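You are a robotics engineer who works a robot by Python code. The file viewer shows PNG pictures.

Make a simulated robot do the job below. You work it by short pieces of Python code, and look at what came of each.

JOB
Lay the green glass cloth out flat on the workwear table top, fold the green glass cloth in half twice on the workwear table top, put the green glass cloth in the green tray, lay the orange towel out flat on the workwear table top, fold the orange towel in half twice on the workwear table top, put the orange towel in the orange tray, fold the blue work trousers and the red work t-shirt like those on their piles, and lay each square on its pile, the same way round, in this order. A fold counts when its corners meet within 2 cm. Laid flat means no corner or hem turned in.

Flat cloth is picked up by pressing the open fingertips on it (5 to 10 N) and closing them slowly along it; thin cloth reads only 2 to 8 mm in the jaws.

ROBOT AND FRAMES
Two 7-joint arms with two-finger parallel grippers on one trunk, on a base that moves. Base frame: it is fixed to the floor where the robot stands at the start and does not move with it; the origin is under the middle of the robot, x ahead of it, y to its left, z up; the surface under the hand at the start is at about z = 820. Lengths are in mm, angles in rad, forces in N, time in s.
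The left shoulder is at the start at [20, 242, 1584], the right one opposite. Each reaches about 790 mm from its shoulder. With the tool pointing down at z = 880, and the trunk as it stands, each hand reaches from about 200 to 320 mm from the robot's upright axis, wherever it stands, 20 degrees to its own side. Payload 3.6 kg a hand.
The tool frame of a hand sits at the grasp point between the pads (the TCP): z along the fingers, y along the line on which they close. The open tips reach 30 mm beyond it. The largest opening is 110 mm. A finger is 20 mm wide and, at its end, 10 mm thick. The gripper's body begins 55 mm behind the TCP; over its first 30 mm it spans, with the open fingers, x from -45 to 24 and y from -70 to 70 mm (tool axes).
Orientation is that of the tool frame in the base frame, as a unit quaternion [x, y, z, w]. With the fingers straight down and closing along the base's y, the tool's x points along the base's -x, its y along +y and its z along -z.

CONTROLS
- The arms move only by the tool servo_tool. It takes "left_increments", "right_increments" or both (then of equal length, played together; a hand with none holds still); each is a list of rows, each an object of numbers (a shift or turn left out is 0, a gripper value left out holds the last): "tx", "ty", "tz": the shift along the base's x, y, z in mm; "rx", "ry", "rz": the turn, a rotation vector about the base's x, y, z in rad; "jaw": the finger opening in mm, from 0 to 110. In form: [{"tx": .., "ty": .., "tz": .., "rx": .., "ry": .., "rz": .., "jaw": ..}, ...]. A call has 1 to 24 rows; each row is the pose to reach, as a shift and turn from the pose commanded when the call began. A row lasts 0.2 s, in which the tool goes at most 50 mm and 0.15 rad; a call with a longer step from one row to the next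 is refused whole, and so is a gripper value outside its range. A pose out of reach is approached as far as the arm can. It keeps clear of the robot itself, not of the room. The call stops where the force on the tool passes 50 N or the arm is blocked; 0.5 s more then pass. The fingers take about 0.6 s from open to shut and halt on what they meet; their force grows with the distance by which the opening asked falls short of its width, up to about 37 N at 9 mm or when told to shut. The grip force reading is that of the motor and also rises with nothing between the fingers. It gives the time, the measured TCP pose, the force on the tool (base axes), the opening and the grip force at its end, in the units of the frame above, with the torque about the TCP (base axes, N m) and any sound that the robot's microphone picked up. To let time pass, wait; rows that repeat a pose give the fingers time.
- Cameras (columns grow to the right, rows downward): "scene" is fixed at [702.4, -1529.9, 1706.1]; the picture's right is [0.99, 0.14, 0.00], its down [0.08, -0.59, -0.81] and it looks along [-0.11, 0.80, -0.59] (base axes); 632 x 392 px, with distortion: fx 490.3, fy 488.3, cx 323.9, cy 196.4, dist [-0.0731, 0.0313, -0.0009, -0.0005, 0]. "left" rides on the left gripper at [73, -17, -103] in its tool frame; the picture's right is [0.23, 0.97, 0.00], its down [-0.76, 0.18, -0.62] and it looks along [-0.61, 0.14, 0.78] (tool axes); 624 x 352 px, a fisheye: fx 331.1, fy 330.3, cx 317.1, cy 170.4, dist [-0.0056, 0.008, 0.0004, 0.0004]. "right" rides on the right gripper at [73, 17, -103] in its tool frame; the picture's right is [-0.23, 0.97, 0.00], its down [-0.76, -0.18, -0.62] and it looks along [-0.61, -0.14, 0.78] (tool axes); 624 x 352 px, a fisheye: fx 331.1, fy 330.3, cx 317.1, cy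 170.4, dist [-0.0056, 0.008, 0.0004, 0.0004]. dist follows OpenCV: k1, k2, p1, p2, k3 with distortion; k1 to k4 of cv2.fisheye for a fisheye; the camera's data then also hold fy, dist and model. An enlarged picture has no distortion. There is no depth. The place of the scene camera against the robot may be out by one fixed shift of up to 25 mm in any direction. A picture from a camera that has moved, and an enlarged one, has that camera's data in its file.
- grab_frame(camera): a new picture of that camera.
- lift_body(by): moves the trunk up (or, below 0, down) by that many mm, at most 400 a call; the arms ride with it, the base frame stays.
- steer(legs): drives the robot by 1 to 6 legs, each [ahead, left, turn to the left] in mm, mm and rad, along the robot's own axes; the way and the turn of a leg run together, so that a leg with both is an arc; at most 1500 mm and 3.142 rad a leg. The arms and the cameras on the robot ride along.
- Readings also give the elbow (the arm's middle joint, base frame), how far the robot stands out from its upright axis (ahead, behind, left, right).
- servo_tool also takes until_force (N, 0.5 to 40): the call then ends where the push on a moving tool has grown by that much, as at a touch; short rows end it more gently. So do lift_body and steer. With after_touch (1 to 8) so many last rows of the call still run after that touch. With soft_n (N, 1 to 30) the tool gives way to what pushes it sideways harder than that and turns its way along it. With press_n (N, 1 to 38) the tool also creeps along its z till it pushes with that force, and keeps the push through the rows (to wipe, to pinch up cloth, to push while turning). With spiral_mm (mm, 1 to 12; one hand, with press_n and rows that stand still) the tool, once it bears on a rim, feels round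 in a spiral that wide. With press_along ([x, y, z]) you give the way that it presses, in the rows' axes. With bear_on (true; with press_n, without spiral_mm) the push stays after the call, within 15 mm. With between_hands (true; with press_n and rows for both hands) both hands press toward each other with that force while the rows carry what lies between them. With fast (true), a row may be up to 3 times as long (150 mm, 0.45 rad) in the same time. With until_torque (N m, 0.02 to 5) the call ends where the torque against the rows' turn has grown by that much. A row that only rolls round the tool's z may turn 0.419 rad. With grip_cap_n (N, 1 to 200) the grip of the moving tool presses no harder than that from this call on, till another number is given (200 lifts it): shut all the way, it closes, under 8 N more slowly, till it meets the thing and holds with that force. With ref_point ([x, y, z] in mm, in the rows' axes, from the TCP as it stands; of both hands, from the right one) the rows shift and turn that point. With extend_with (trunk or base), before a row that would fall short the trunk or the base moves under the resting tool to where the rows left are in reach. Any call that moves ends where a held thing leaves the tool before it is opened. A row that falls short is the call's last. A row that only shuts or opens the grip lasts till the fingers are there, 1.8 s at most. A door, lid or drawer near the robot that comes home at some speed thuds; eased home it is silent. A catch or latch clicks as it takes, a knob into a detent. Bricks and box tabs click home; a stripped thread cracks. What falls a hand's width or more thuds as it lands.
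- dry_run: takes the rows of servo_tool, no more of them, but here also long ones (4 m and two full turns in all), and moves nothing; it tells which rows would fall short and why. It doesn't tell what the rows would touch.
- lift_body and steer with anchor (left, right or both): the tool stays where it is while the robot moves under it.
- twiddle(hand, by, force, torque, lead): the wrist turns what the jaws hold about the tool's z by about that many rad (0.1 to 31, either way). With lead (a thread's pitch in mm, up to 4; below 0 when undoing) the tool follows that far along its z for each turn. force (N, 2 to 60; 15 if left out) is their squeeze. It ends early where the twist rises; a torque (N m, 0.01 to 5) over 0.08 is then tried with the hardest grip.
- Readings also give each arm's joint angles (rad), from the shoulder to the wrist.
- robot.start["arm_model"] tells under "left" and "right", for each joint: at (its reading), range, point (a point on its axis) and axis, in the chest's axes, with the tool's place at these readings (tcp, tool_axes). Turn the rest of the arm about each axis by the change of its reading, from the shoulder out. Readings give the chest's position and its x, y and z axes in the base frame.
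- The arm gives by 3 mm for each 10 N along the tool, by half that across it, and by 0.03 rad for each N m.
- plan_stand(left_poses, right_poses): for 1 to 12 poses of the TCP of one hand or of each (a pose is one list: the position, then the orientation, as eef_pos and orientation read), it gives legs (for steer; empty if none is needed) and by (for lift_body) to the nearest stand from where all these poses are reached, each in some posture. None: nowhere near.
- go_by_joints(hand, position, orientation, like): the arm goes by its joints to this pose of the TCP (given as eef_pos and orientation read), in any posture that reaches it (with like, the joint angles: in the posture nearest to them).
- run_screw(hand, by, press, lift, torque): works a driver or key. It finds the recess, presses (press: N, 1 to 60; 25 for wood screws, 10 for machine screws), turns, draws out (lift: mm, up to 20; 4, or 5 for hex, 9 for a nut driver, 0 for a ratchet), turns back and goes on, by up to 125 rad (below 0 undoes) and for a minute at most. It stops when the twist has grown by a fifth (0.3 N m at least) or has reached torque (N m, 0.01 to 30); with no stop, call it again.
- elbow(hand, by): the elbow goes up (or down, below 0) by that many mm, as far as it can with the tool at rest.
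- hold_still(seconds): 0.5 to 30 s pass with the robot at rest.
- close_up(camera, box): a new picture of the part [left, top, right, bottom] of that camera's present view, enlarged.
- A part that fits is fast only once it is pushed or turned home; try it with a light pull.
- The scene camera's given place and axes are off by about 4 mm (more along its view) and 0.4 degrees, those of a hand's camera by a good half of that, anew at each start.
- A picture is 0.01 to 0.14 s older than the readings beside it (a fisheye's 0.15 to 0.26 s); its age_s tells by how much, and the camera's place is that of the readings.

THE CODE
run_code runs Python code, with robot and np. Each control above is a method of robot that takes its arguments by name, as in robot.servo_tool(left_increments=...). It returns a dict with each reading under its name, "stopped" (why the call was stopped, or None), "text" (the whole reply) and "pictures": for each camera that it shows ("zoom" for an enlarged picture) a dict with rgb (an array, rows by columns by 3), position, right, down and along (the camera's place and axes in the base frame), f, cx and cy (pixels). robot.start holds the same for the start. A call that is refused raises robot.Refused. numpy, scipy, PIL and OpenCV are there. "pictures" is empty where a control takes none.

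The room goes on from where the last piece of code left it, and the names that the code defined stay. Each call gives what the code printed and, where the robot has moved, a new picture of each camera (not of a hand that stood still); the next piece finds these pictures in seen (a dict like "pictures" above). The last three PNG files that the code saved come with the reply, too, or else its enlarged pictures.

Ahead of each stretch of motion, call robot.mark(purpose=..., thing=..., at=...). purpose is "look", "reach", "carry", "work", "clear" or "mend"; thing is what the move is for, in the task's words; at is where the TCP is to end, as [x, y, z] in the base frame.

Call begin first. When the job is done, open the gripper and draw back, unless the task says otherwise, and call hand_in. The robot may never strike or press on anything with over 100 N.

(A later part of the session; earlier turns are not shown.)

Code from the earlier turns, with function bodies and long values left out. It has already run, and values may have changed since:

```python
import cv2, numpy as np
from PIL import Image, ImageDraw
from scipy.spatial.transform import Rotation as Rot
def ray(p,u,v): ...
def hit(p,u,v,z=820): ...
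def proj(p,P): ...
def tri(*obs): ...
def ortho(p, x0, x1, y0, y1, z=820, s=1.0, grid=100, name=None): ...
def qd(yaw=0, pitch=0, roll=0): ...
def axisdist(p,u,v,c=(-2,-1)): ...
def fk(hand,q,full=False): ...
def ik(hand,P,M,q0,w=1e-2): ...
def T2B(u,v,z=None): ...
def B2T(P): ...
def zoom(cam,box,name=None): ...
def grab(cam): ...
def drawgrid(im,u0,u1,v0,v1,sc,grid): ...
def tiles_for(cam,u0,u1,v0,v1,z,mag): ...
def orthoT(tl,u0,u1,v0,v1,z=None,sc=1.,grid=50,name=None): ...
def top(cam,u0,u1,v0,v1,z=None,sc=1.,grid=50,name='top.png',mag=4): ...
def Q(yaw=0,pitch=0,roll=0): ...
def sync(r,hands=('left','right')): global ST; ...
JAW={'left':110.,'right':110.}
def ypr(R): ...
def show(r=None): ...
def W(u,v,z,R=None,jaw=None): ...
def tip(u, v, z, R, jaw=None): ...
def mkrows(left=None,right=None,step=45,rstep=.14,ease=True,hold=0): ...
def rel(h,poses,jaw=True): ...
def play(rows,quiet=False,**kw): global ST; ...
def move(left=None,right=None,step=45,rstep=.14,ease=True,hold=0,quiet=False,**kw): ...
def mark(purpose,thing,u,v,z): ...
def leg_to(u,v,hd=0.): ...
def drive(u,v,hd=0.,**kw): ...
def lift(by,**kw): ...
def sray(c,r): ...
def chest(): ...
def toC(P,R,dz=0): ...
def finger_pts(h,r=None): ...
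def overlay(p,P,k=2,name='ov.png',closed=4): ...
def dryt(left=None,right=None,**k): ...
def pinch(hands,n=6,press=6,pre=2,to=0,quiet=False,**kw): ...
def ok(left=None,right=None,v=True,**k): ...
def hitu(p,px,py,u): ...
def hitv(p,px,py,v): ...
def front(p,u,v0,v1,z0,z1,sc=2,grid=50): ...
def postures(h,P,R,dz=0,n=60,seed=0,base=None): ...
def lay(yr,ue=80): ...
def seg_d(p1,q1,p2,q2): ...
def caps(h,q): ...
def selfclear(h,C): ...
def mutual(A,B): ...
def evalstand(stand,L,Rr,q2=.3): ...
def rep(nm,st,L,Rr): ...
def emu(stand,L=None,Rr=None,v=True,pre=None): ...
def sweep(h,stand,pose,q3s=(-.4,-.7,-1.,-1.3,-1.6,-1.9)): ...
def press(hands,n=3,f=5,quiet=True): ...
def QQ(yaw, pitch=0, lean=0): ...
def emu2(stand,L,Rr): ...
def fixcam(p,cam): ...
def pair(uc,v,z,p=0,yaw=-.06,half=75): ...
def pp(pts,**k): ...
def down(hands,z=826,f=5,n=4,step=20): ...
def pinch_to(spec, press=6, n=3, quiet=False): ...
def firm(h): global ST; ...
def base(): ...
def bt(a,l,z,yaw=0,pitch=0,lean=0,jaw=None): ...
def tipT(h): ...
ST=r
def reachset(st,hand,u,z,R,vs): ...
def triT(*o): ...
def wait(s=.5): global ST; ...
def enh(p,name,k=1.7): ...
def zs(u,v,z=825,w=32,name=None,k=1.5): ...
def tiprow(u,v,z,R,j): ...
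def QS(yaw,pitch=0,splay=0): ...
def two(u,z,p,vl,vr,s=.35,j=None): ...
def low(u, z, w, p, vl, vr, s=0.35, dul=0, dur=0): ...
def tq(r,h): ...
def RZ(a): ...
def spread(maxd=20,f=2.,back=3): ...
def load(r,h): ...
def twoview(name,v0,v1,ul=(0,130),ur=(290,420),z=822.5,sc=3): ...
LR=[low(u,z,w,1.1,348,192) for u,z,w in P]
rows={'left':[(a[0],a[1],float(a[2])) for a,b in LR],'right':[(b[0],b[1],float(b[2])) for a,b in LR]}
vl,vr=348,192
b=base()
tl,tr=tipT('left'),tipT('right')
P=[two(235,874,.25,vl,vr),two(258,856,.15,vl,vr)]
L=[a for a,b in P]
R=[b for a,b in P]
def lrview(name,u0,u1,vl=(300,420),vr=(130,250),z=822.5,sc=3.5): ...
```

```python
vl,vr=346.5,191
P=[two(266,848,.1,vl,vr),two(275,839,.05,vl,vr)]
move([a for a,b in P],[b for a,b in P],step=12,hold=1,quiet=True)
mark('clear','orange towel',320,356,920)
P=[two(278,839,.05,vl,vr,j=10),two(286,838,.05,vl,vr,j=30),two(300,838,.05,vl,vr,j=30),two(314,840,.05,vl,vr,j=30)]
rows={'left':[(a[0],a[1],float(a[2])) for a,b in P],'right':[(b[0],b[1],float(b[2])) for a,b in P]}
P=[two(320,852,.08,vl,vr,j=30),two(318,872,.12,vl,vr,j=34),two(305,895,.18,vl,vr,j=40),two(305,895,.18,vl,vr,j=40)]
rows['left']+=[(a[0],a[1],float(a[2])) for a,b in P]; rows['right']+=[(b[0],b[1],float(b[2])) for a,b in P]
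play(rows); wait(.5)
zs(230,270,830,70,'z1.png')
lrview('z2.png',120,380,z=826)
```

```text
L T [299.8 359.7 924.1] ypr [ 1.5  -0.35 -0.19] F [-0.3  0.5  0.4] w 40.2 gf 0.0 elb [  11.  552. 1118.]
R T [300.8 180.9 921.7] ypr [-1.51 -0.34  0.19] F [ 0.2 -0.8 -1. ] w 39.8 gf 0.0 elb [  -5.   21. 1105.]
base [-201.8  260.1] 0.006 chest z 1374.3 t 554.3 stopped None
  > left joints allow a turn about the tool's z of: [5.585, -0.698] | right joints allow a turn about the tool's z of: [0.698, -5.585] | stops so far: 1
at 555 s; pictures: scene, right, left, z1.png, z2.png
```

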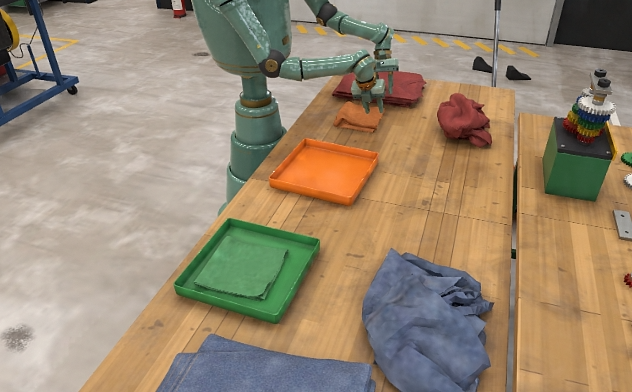

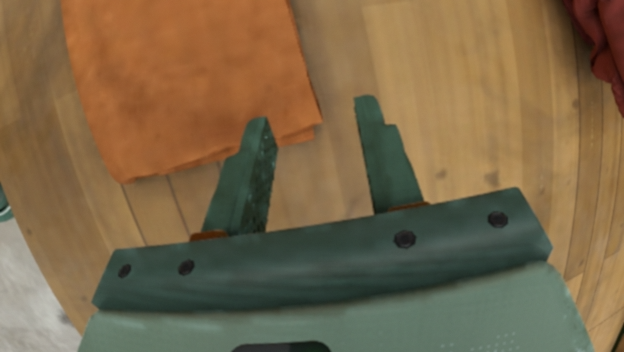

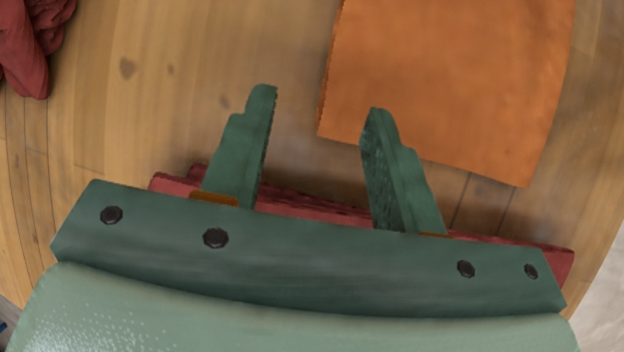

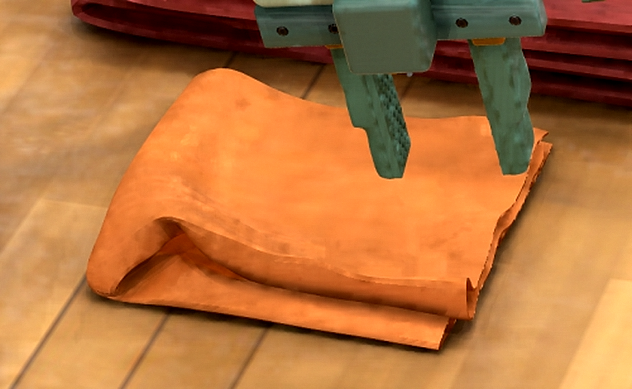

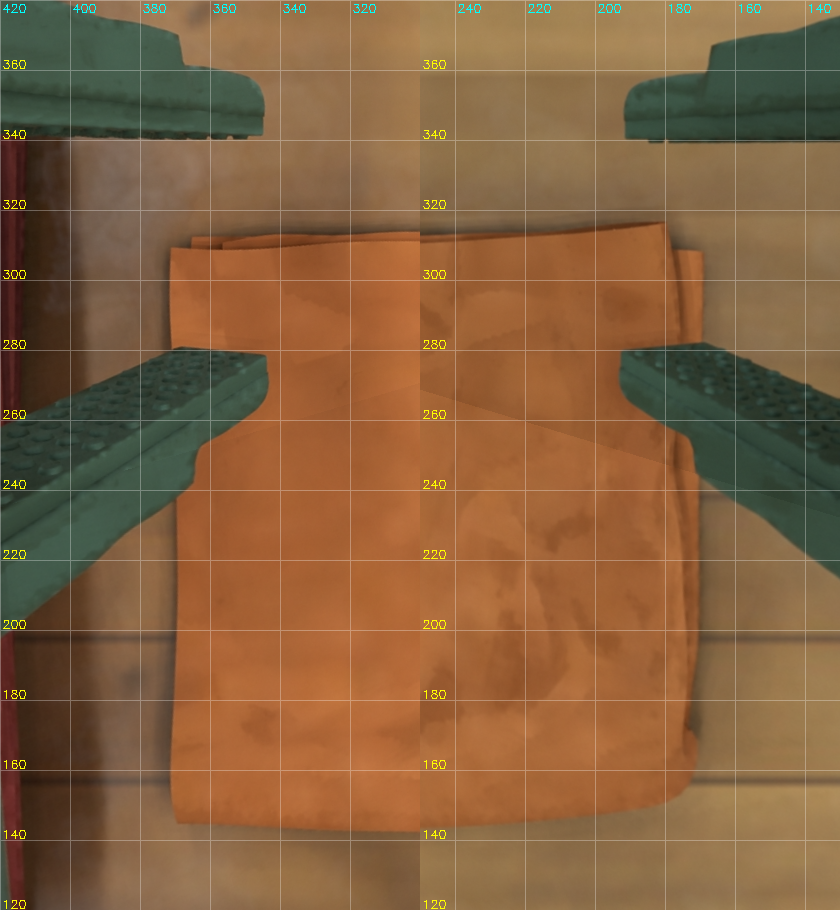

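```python
pa=zoom('left',[295,105,355,150],'z1.png'); pb=zs(310,365,828,22,'z2.png',1.5); pc=zs(310,180,828,26,'z3.png',1.5)
```

```text
at 555 s; pictures: z1.png, z2.png, z3.png
```

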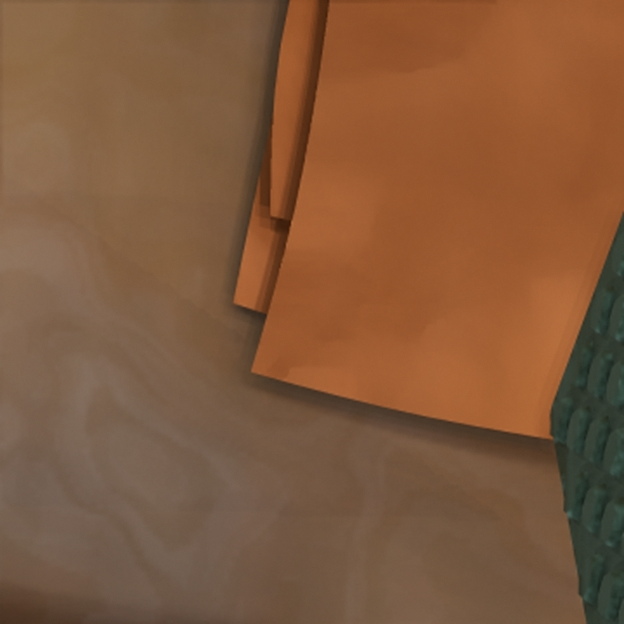

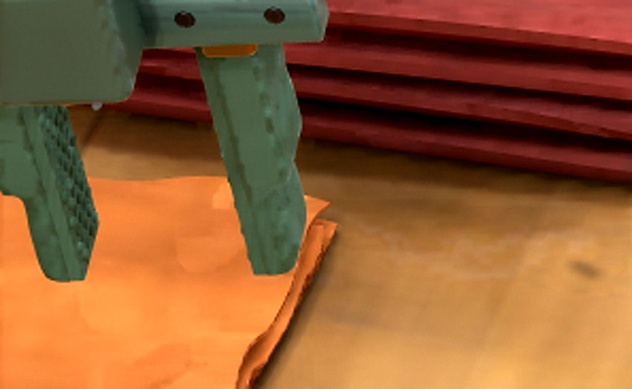

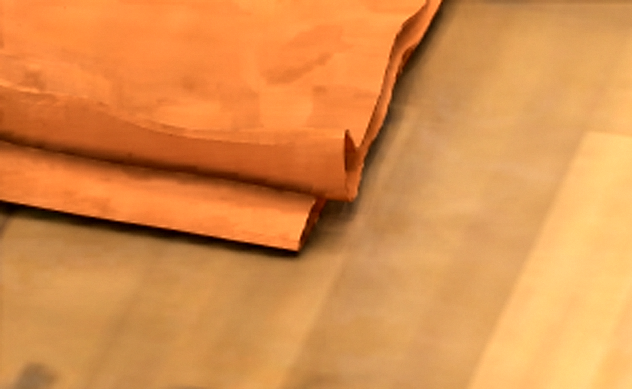

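```python
print('outer',triT((pa,251,372),(pb,330,203)))
print('bottom',triT((pa,234,302),(pb,338,224)))
print('inner near',triT((pa,270,216),(pb,322,222)))
pd=zoom('right',[290,105,345,155],'z1.png')
print(hit(pa,234,302,821.5))
```

```text
outer (array([308.9, 371.2, 825.7]), array([0.2, 0.2]))
bottom (array([312.3, 365.6, 822.7]), array([0., 0.]))
inner near (array([310.1, 356.2, 827.4]), array([0.3, 0.3]))
[687.67 249.31 821.5 ]
at 555 s; pictures: z1.png
```

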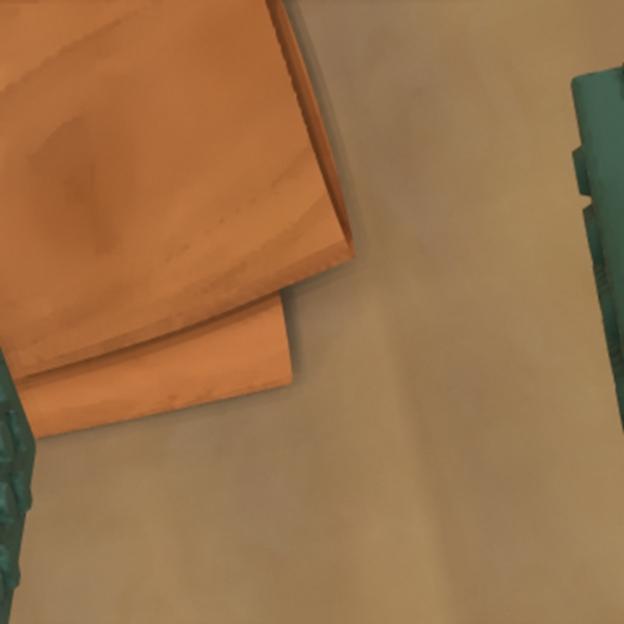

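```python
mark('reach','orange towel',252,275,856)
L=[tip(285,318,888,QS(.8,.1,-.17),70),tip(255,278,862,Q(.1),96),tip(252,275,840,Q(0),96),tip(252,275,831,Q(0),96)]
R=[tip(260,130,905,QS(-1.57,.25,.35),50),tip(190,70,905,QS(-1.57,.35,.35),60),tip(170,60,905,QS(-1.57,.4,.35),60),tip(165,58,905,QS(-1.57,.4,.35),60)]
if ok(L,R): move(L,R,step=30,hold=1)
r=press(['left'],5,6); print(load(r,'left'))
rows=[tiprow(252-84*s,275,826,Q(-3.1416*s),96) for s in np.linspace(0,1,24)]
print(robot.dry_run(left_increments=rel('left',rows,False))['text'])
zs(230,270,830,70,'z1.png');
```

```text
L T [254.2 274.  860.9] ypr [-0. -0.  0.] F [0.2 0.4 0.2] w 95.5 gf 0.0 elb [  49.  454. 1150.]
R T [155.3  48.2 929.9] ypr [-1.43 -0.32  0.42] F [0.5 0.1 0.1] w 59.8 gf 0.0 elb [-192.  -93. 1082.]
base [-201.8  260.1] 0.006 chest z 1374.9 t 558.2 stopped None
  > left joints allow a turn about the tool's z of: [4.189, -1.92] | right joints allow a turn about the tool's z of: [1.047, -6.283] | stops so far: 1
left: Fz -1.1 y-load 53 tipz 824.00 roll 0.004 w 95.5
every row is in reach
at 559 s; pictures: scene, right, left, z1.png
```

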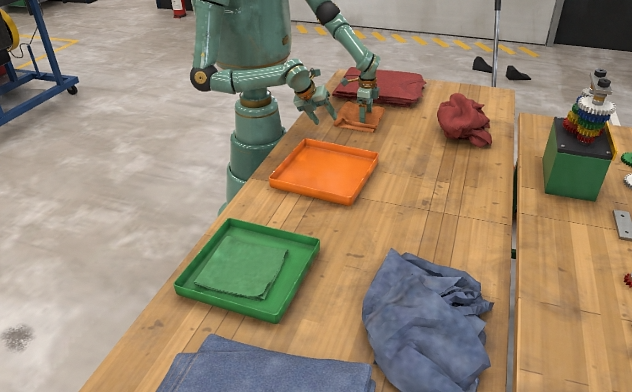

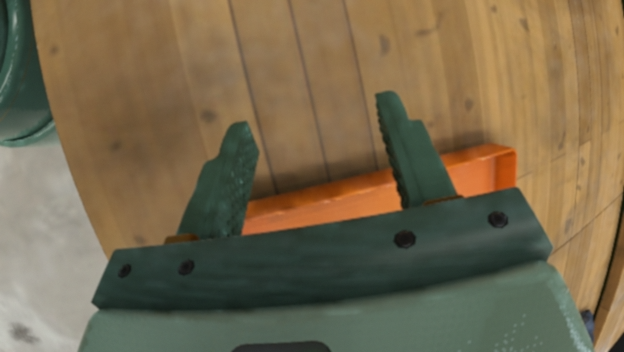

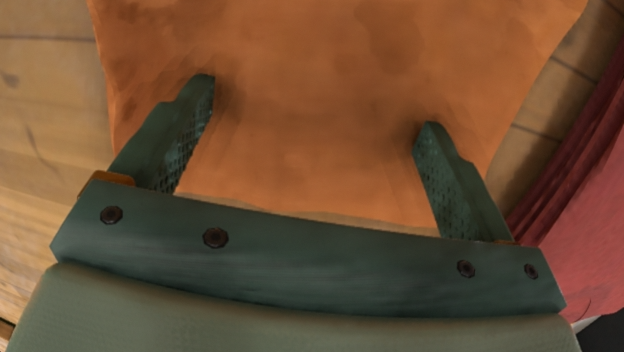

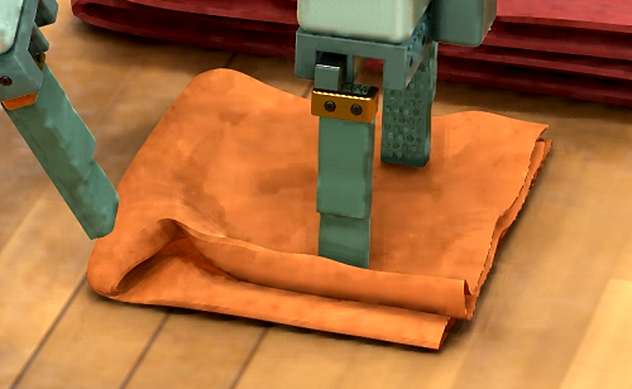

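```python
mark('carry','orange towel',168,250,854)
r=press(['left'],3,6); print(load(r,'left'))
a=tipT('left')
S=np.concatenate([[.015,.045],np.linspace(.088,.955,20),[.985,1]])
rows=[tiprow(a[0]-86*s,a[1]-24*min(1,s/.25),a[2],Q(-3.1416*s),96) for s in S]
r=play({'left':rows},press_n=6); print(load(r,'left'))
wait(.5)
zs(180,250,830,70,'z1.png'); top('scene',-20,400,100,450,824,2.2,50,'z2.png');
```

```text
left: Fz -6.0 y-load 10 tipz 824.00 roll 0.004 w 95.5
L T [169.  250.4 853.1] ypr [-3.13 -0.01  0.  ] F [0.4 1.2 5.9] w 95.7 gf 0.0 elb [  48.  497. 1145.]
R T [155.5  47.6 930.4] ypr [-1.43 -0.32  0.42] F [ 0.4  1.2 -0.4] w 59.8 gf 0.1 elb [-192.  -93. 1082.]
base [-201.8  260.1] 0.006 chest z 1372.4 t 565.5 stopped None
  > left joints allow a turn about the tool's z of: [1.571, -4.189] | stops so far: 1
left: Fz -5.9 y-load 32 tipz 823.10 roll 0.003 w 95.7
at 566 s; pictures: scene, left, z1.png, z2.png
```

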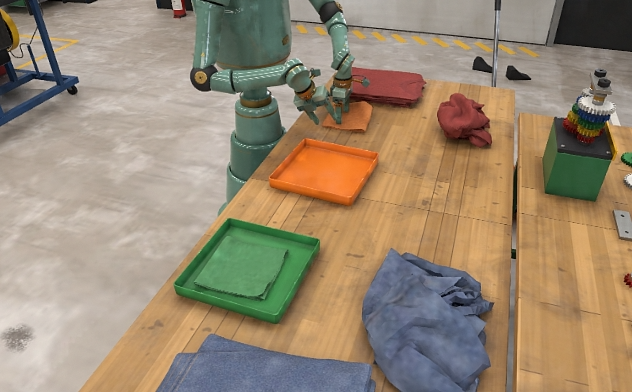

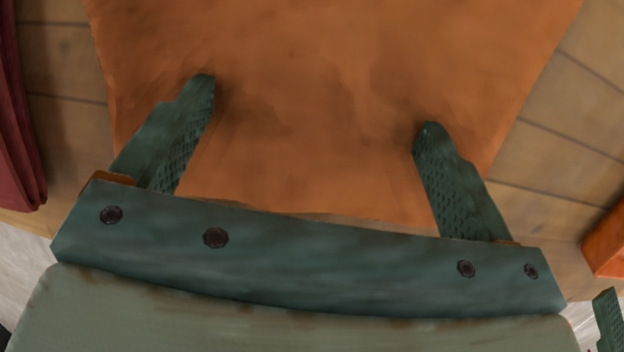

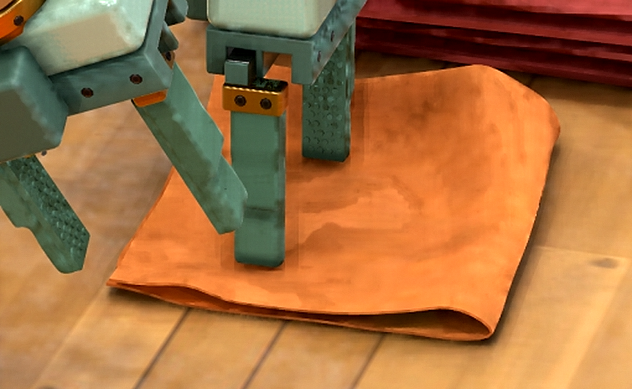

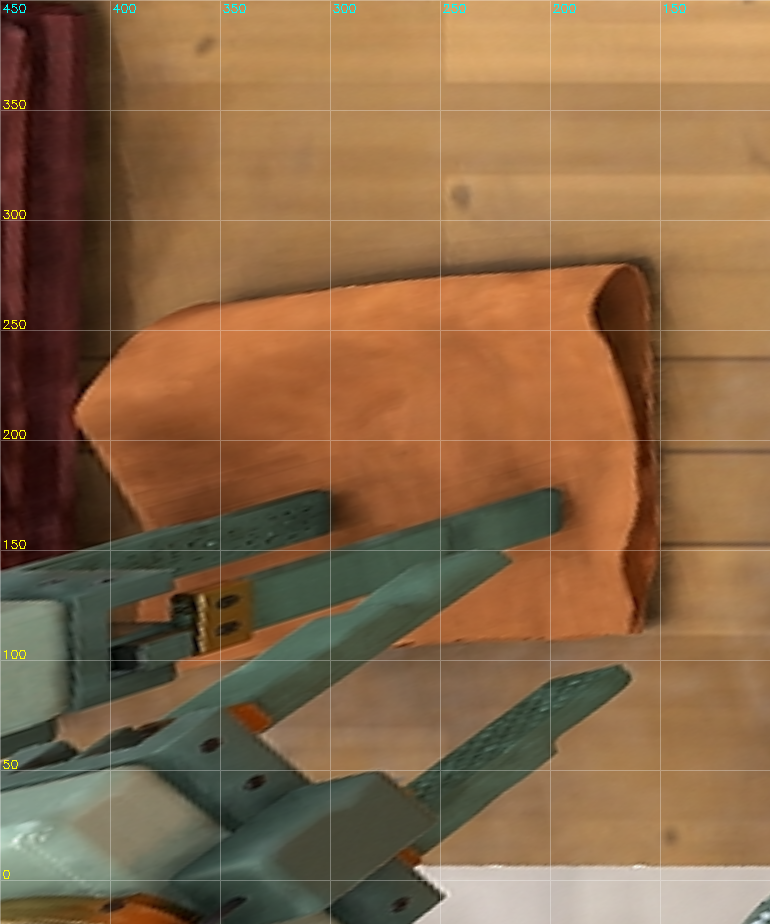

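```python
mark('carry','orange towel',35,250,854)
b=base(); drive(b[0]-132,b[1],b[2]); print(load(ST,'left'),tipT('left'))
wait(.3)
zs(40,240,830,70,'z1.png'); top('scene',-80,300,100,450,824,2.2,50,'z2.png');
```

```text
L T [ 35.4 251.  853.9] ypr [-3.14 -0.    0.  ] F [-0.7  0.1  7.2] w 95.8 gf 0.0 elb [ -87.  494. 1145.]
R T [ 23.1  49.2 931.4] ypr [-1.43 -0.32  0.42] F [ 0.9 -1.   0.4] w 59.8 gf 0.1 elb [-326.  -95. 1078.]
base [-332.3  262.1] 0.005 chest z 1373.1 t 567.8 stopped None
  > stops so far: 1
left: Fz -7.2 y-load 21 tipz 823.90 roll 0.002 w 95.8 [ 35.37 250.91 823.9 ]
Traceback (most recent call last):
  File "code230", line 3, in <module>
    wait(.3)
    ~~~~^^^^
  File "code126", line 3, in wait
    r=robot.hold_still(seconds=s);
Refused: 0.3 is not a number from 0.5 to 30
at 568 s; pictures: scene, right, left
```

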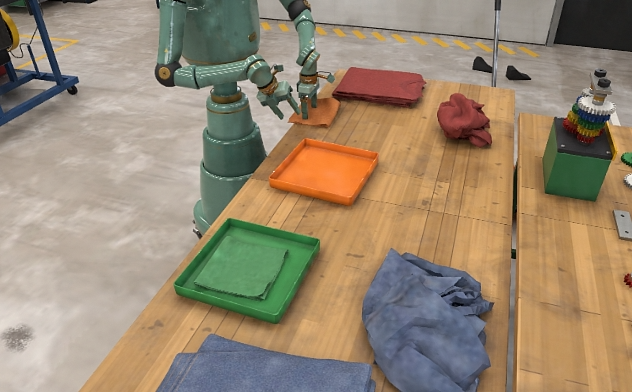

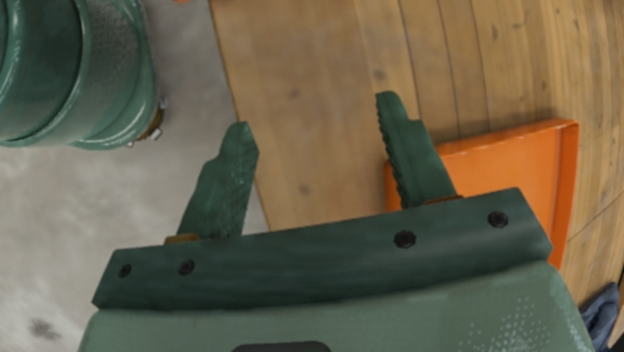

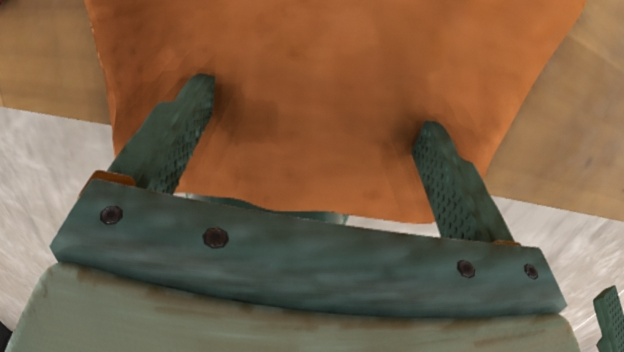

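```python
mark('reach','orange towel',-60,340,835)
vl,vr=330,180
a=low(-52,790,70,1.1,vl,vr)
L=[tip(34,252,846,Q(-3.1),96),tip(20,270,880,Q(-2.0),80),tip(0,290,885,Q(-.7),70),tip(-25,310,880,QS(.6,.3,-.12),70),tip(-45,325,860,QS(1.3,.75,-.28),70),a[0]]
R=[tip(28,62,900,QS(-1.57,.42,.35),60),tip(10,80,897,QS(-1.57,.5,.35),64),tip(-10,110,890,QS(-1.57,.6,.35),68),tip(-30,145,878,QS(-1.57,.75,.35),70),tip(-42,170,855,QS(-1.57,.92,.35),70),a[1]]
print(ok(L,R))
move(L,R,step=40,rstep=.28,hold=2,fast=True)
wait(.5)
zoom('left',[230,50,390,180],'z1.png'); zoom('right',[250,50,410,180],'z2.png'); zs(-10,220,825,55,'z3.png');
```

```text
24 rows: left hand would fall short: row 16, 17, 18 (row 16: joint 3, 7 at its end (1 is at the shoulder); short by 1.0 mm and 0.698 rad; another posture of the arm reaches the last pose; with extend_with the robot looks for a place from which the rows are in reach)
False
L T [-62.7 339.6 835.7] ypr [ 1.26 -0.15 -1.13] F [-0.4 -0.1  0.1] w 70.1 gf 0.1 elb [-440.  483. 1091.]
R T [-61.6 171.3 830.7] ypr [-1.25 -0.15  1.13] F [-0.6  0.9  0.5] w 69.9 gf 0.1 elb [-431.   13. 1090.]
base [-332.1  262.1] 0.005 chest z 1373.6 t 572.9 stopped None
  > left joints allow a turn about the tool's z of: [0.873, -2.618] | right joints allow a turn about the tool's z of: [2.618, -2.269] | stops so far: 1
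at 573 s; pictures: scene, right, left, z1.png, z2.png, z3.png
```

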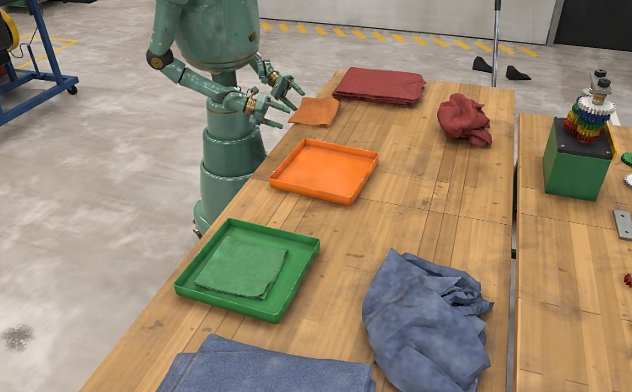

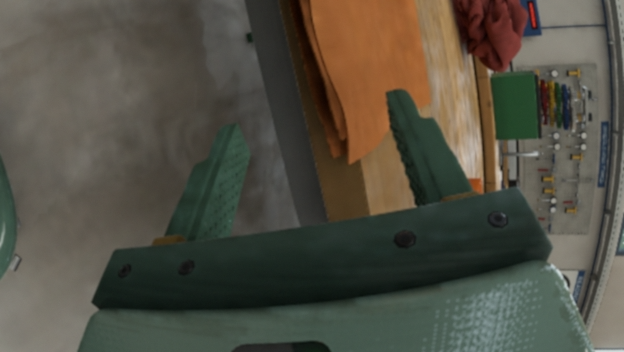

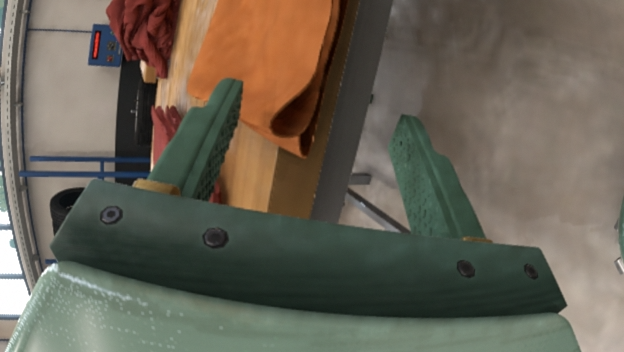

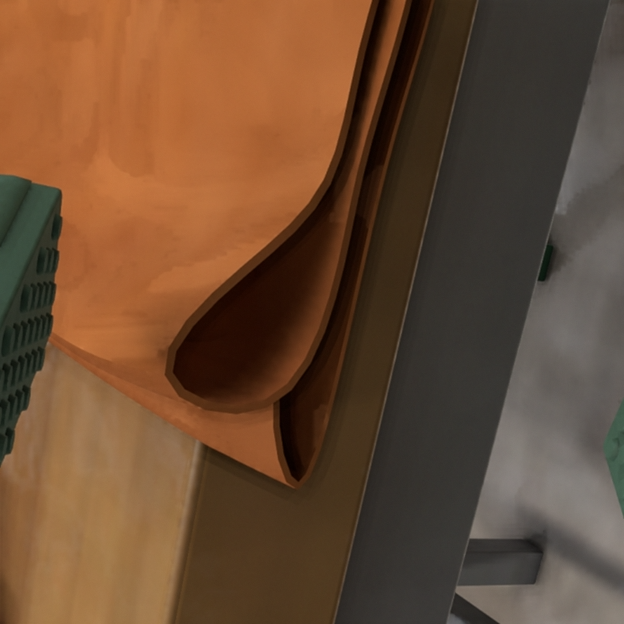

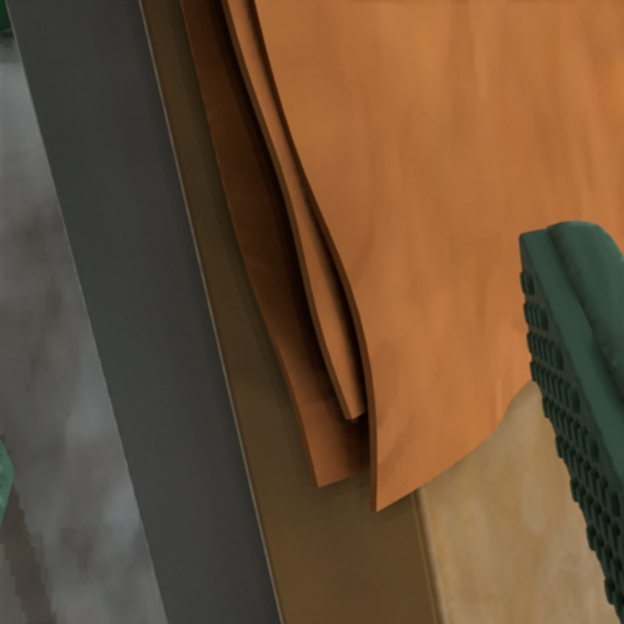

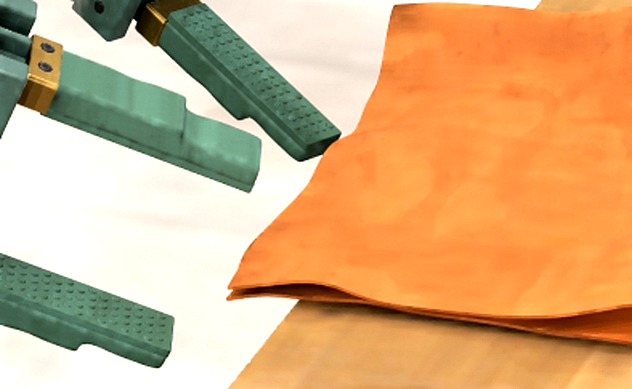

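```python
P=[(-26,794,64),(-8,798,56),(-8,807,46),(-8,815,38),(-8,819.5,30),(-8,821,20),(-8,822.5,10),(-8,823.5,3),(-8,824,0),(-8,824.2,0)]
LR=[low(u,z,w,1.1,vl,vr) for u,z,w in P]
rows={'left':[(a[0],a[1],float(a[2])) for a,b in LR],'right':[(b[0],b[1],float(b[2])) for a,b in LR]}
play(rows); wait(.5)
zoom('left',[240,50,390,170],'z1.png'); zoom('right',[240,50,390,170],'z2.png'); zs(30,230,825,65,'z3.png');
```

```text
L T [-32.5 339.8 840.7] ypr [ 1.26 -0.15 -1.14] F [2.4 0.1 7. ] w 4.5 gf 37.0 elb [-413.  492. 1080.]
R T [-31.8 170.4 839.5] ypr [-1.25 -0.15  1.14] F [ 1.  -0.8  3.7] w 6.5 gf 9.7 elb [-409.   10. 1083.]
base [-332.   262.1] 0.005 chest z 1373.6 t 575.6 stopped None
  > left joints allow a turn about the tool's z of: [1.222, -2.618] | right joints allow a turn about the tool's z of: [2.618, -2.618] | stops so far: 1
at 576 s; pictures: scene, right, left, z1.png, z2.png, z3.png
```

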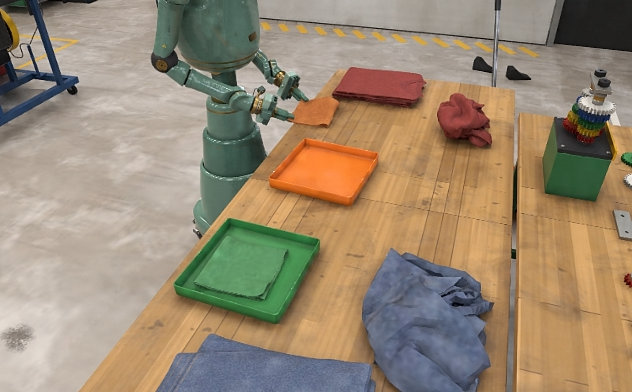

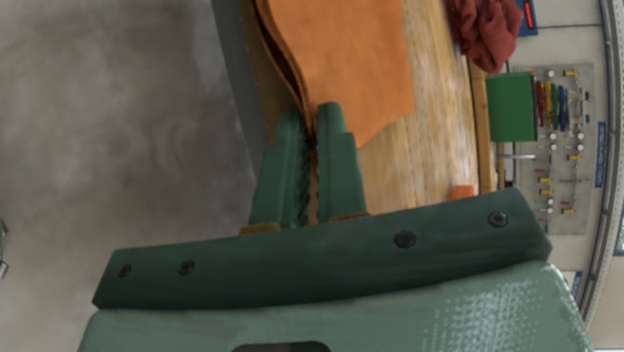

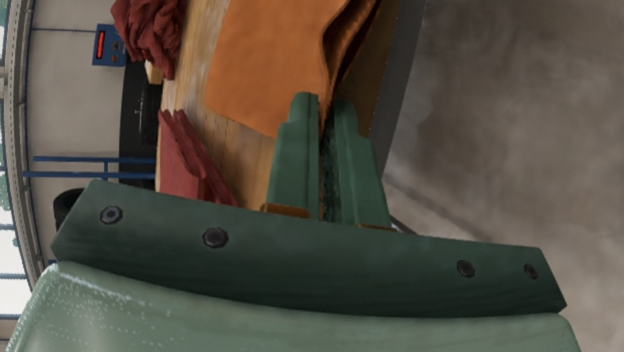

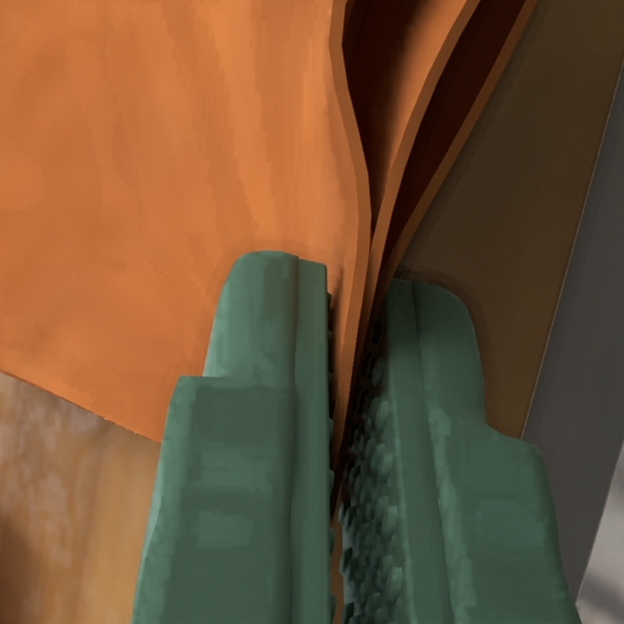

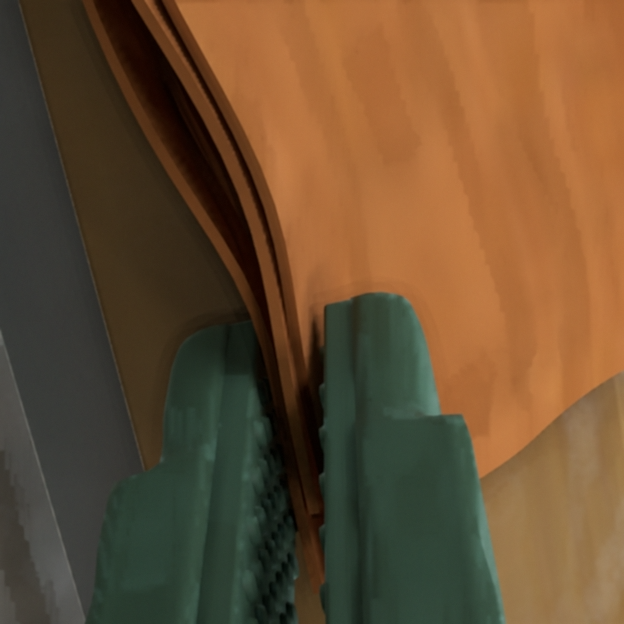

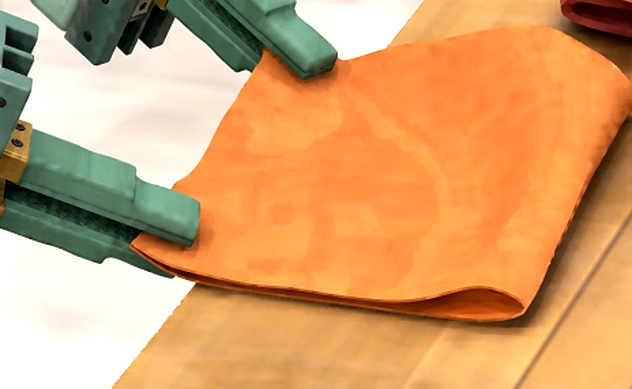

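```python
show(); print(JAW)
for z,p,u in((1030,.8,60),(1030,.7,80),(1040,.8,90)):
    a=two(u,z,p,vl,vr); emu2((-332,262,0,1373),[a[0]],[a[1]])
top('scene',50,420,-320,50,857,2,50,'z1.png');
```

```text
L T [-32.6 339.7 840.7] ypr [ 1.26 -0.15 -1.14] F [1.6 0.1 7.7] w 4.5 gf 37.1 elb [-413.  492. 1080.]
R T [-31.8 170.4 839.5] ypr [-1.26 -0.15  1.14] F [ 0.9 -0.5  5.2] w 6.5 gf 9.4 elb [-409.   10. 1083.]
base [-332.   262.1] 0.005 chest z 1373.6 t 576.1 stopped None
  > stops so far: 1
{'left': 0.0, 'right': 0.0}
(-332, 262, 0, 1373) every row is in reach;
(-332, 262, 0, 1373) every row is in reach;
(-332, 262, 0, 1373) every row is in reach;
at 576 s; pictures: scene, z1.png
```

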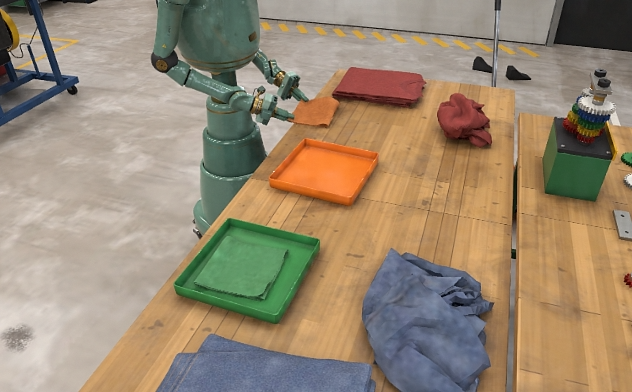

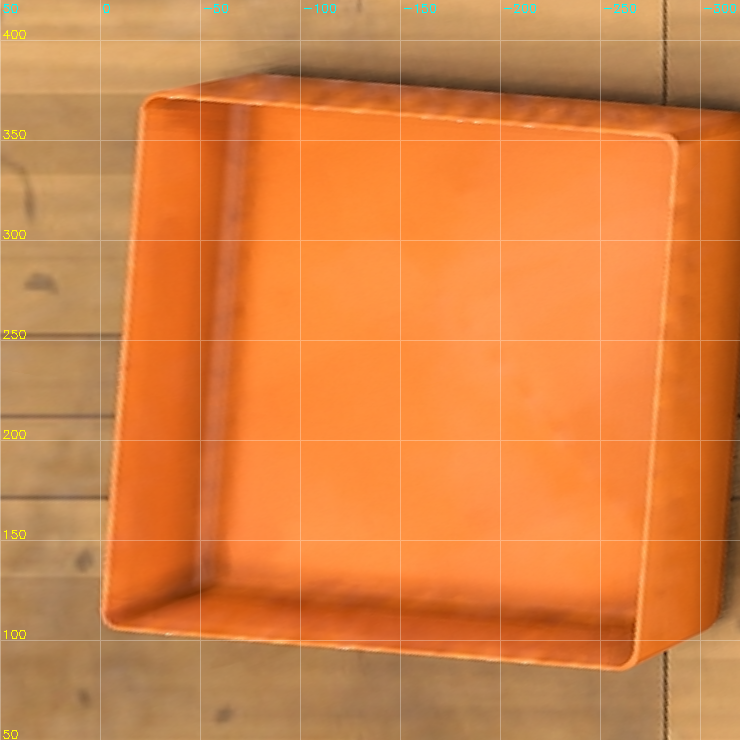

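```python
mark('carry','orange towel',190,-65,875)
JAW['right']=6.
P=[two(-7,828,1.1,vl,vr,j=0),two(-6,832,1.08,vl,vr,j=0),two(-5,837,1.06,vl,vr,j=0)]
rows={'left':[(a[0],a[1],0.) for a,b in P],'right':[(b[0],b[1],0.) for a,b in P]}
play(rows);
```

```text
L T [-31.1 340.8 851.1] ypr [ 1.26 -0.16 -1.09] F [-0.8 -0.3  0. ] w 4.5 gf 37.3 elb [-414.  510. 1084.]
R T [-30.5 170.9 849.6] ypr [-1.26 -0.17  1.09] F [ 0.8 -0.5 -0.2] w 5.2 gf 4.7 elb [-414.   11. 1082.]
base [-332.1  262.1] 0.005 chest z 1373.5 t 577.0 stopped None
  > left joints allow a turn about the tool's z of: [6.283, -2.443] | right joints allow a turn about the tool's z of: [2.443, -6.283] | stops so far: 1
at 577 s; pictures: scene, right, left
```

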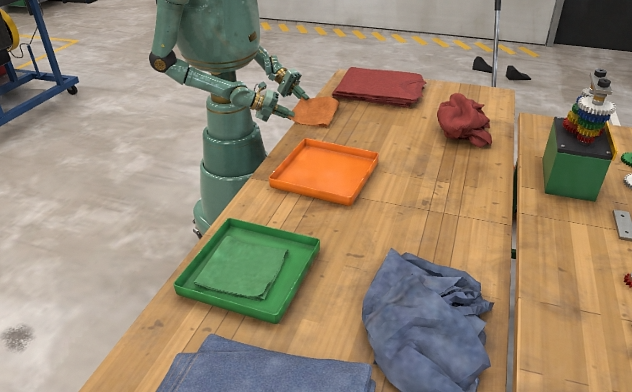

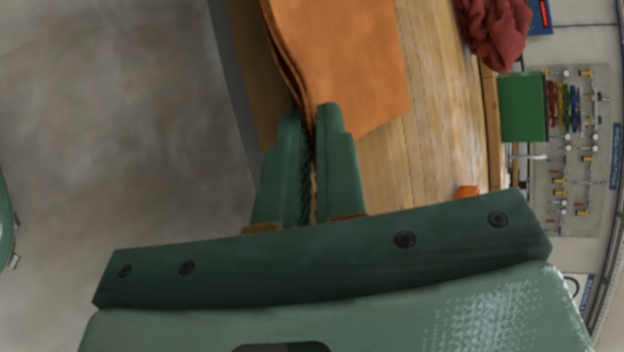

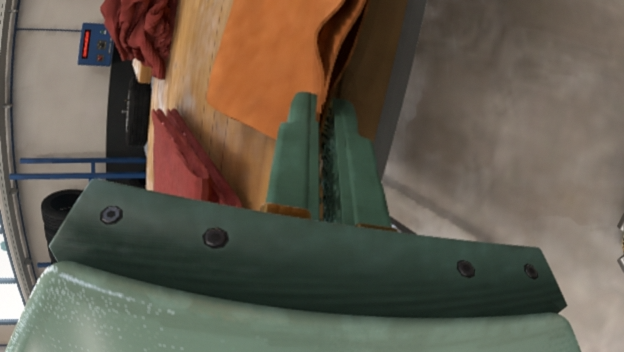

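```python
r=robot.servo_tool(right_increments=[{'jaw':0}]); ST=r; show(r)
```

```text
L T [-31.1 340.7 851. ] ypr [ 1.26 -0.16 -1.09] F [0.2 0.7 0.4] w 4.5 gf 37.2 elb [-414.  510. 1084.]
R T [-30.4 170.8 849.5] ypr [-1.26 -0.17  1.09] F [0.7 0.5 0.8] w 5.2 gf 5.3 elb [-414.   11. 1082.]
base [-332.1  262.1] 0.005 chest z 1373.5 t 577.4 stopped None
  > right joints allow a turn about the tool's z of: [2.443, -6.283] | stops so far: 1
at 577 s; pictures: scene
```

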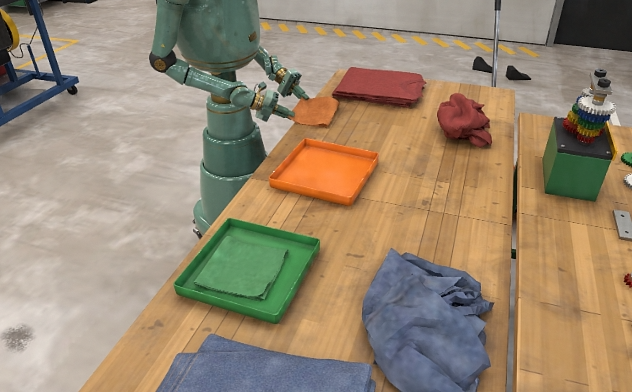

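```python
r=robot.servo_tool(right_increments=[{'jaw':7.5},{'jaw':0}]); ST=r; show(r)
zoom('right',[240,50,390,170],'z2.png');
```

```text
L T [-31.  340.5 851. ] ypr [ 1.26 -0.16 -1.09] F [-1.  -0.7 -0.7] w 4.5 gf 36.8 elb [-413.  509. 1083.]
R T [-30.  170.8 849.9] ypr [-1.26 -0.17  1.09] F [-0.   0.7  1.4] w 4.4 gf 28.7 elb [-414.   11. 1082.]
base [-332.   262.1] 0.005 chest z 1373.5 t 578.2 stopped None
  > right joints allow a turn about the tool's z of: [2.443, -6.283] | stops so far: 1
at 578 s; pictures: scene, z2.png
```

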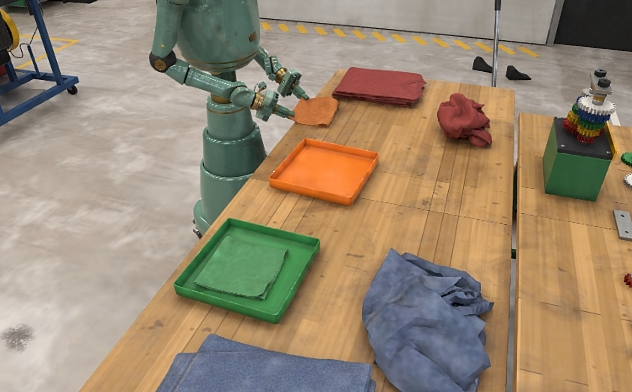

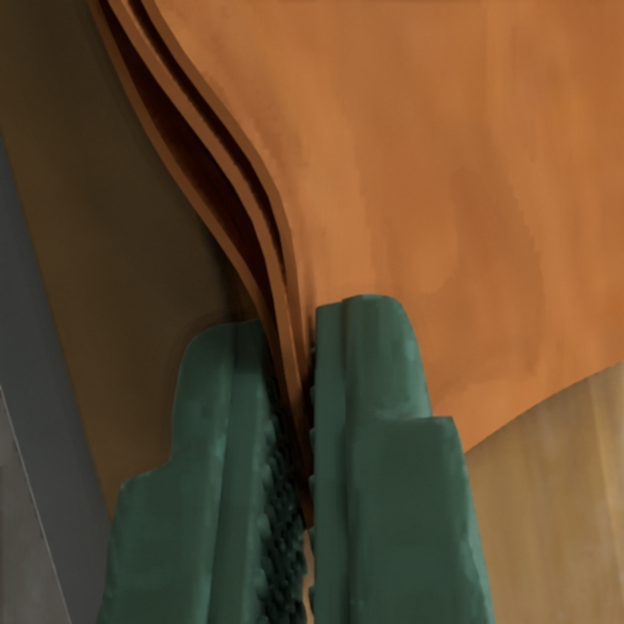

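```python
P=[two(10,880,1.02,vl,vr),two(42,950,.95,vl,vr),two(85,1032,.85,vl,vr)]
L=[a for a,b in P]; R=[b for a,b in P]
if ok(L,R): move(L,R,step=30,hold=1)
zs(110,250,940,110,'z1.png');
```

```text
L T [  61.1  340.3 1051.1] ypr [ 1.3  -0.22 -0.88] F [ 0.7 -0.5  0.3] w 4.5 gf 36.9 elb [-299.  558. 1065.]
R T [  64.7  171.4 1049.1] ypr [-1.3  -0.23  0.88] F [-0.3  1.1  0.1] w 4.4 gf 28.4 elb [-330.   36. 1065.]
base [-332.   262.1] 0.005 chest z 1373.4 t 581.1 stopped None
  > left joints allow a turn about the tool's z of: [6.283, -0.524] | right joints allow a turn about the tool's z of: [0.0, -6.283] | stops so far: 1
at 582 s; pictures: scene, right, left, z1.png
```

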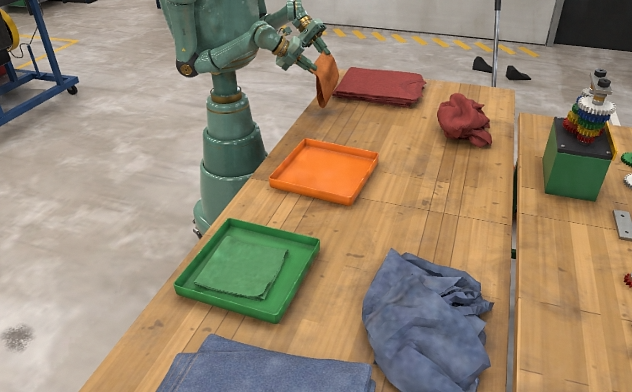

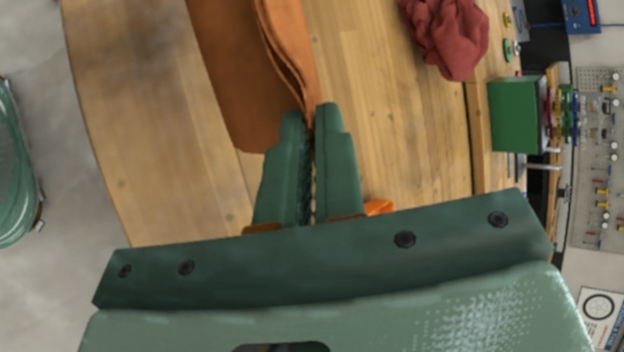

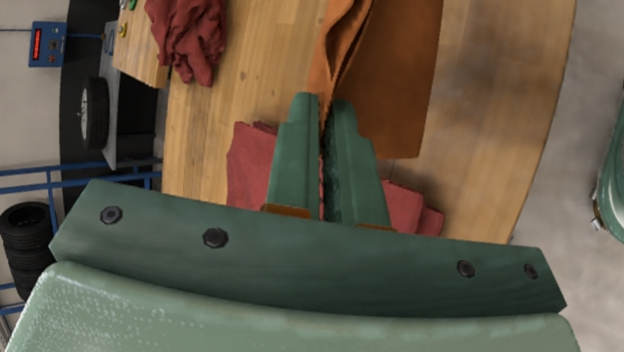

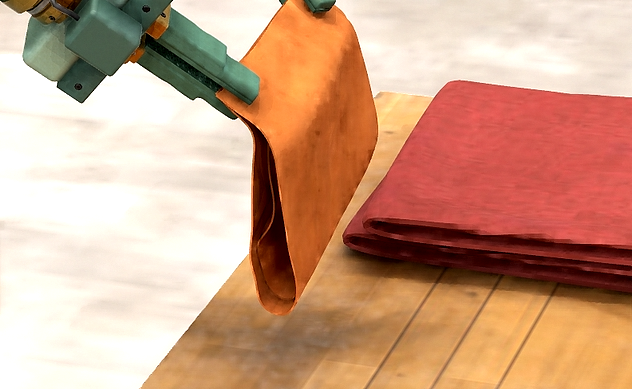

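```python
p=zs(110,250,940,110); print(hitv(p,275,315,158))
drive(-172,-106,-.078)
tl,tr=tipT('left'),tipT('right'); print(tl,tr)
def twoh(a,z,p,c,half,hd,s=.35,j=None):
    # a: along-heading coordinate relative to point c (table), hands +-half to the sides
    Rz=Rot.from_rotvec([0,0,hd]); e=np.array([np.cos(hd),np.sin(hd)]); n=np.array([-e[1],e[0]]); m=np.array(c)+a*e
    return tip(*(m+half*n),z,Rz*QS(1.57,p,-s),j),tip(*(m-half*n),z,Rz*QS(-1.57,p,s),j)
C=(229,-144)
P=[twoh(a,z,p,C,75,-.078) for a,z,p in[(55,1015,.8),(70,985,.75),(62,965,.7),(35,945,.65),(0,912,.55),(-28,872,.45),(-44,846,.35)]]
print(ok([a for a,b in P],[b for a,b in P]))
zs(250,-140,900,130,'z1.png');
```

```text
[108.51 158.   898.1 ]
L T [ 226.1  -67.7 1051.5] ypr [ 1.21 -0.22 -0.88] F [ 0.4 -0.7 -0.6] w 4.5 gf 37.4 elb [-112.  178. 1066.]
R T [ 212.8 -235.1 1051.3] ypr [-1.38 -0.23  0.89] F [0.5 0.5 0. ] w 4.4 gf 28.6 elb [-191. -348. 1062.]
base [-166.8 -113.2] -0.084 chest z 1373.6 t 585.1 stopped None
  > stops so far: 1
[ 246.32  -79.69 1032.89] [ 234.82 -226.52 1032.8 ]
True
at 586 s; pictures: scene, right, left, z1.png
```

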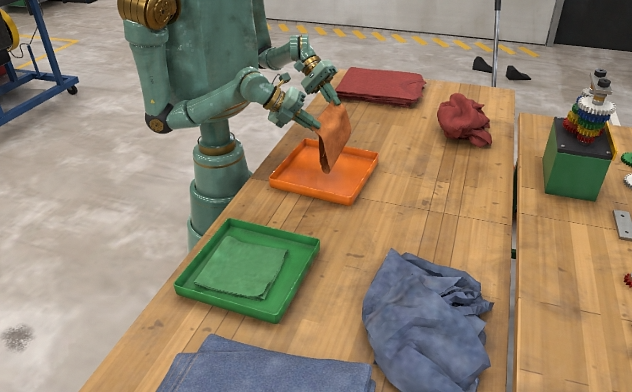

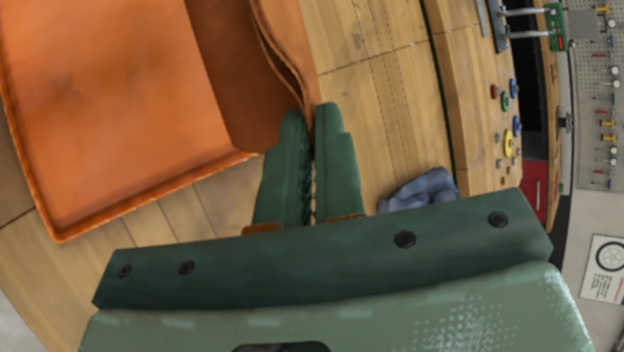

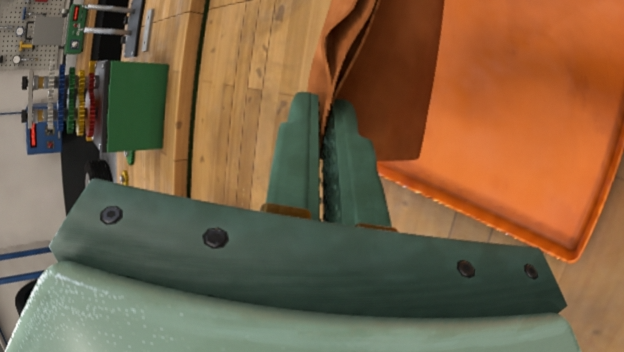

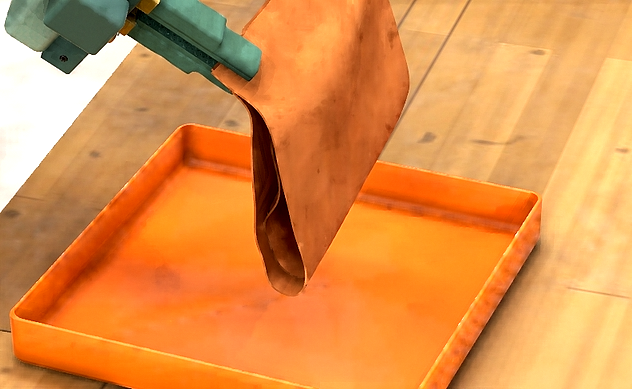

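```python
P=[twoh(a,z,p,C,74.5,-.078) for a,z,p in[(45,1005,.82),(61,975,.78),(56,958,.75),(30,944,.68),(-6,914,.57),(-33,875,.45),(-46,846,.35)]]
L=[a for a,b in P]; R=[b for a,b in P]
if ok(L,R): move(L,R,step=20,hold=1)
zs(230,-145,840,110,'z1.png');
```

```text
L T [180.6 -53.3 872.2] ypr [ 1.37 -0.32 -0.37] F [-0.3 -0.6 -0.7] w 4.6 gf 36.6 elb [-112.  178. 1066.]
R T [ 168.1 -223.9  872.3] ypr [-1.53 -0.32  0.37] F [0.8 0.7 2.7] w 4.7 gf 29.0 elb [-181. -343. 1060.]
base [-167.  -112.9] -0.084 chest z 1373.6 t 589.4 stopped None
  > left joints allow a turn about the tool's z of: [6.283, -0.873] | right joints allow a turn about the tool's z of: [0.0, -6.283] | stops so far: 1
at 590 s; pictures: scene, right, left, z1.png
```

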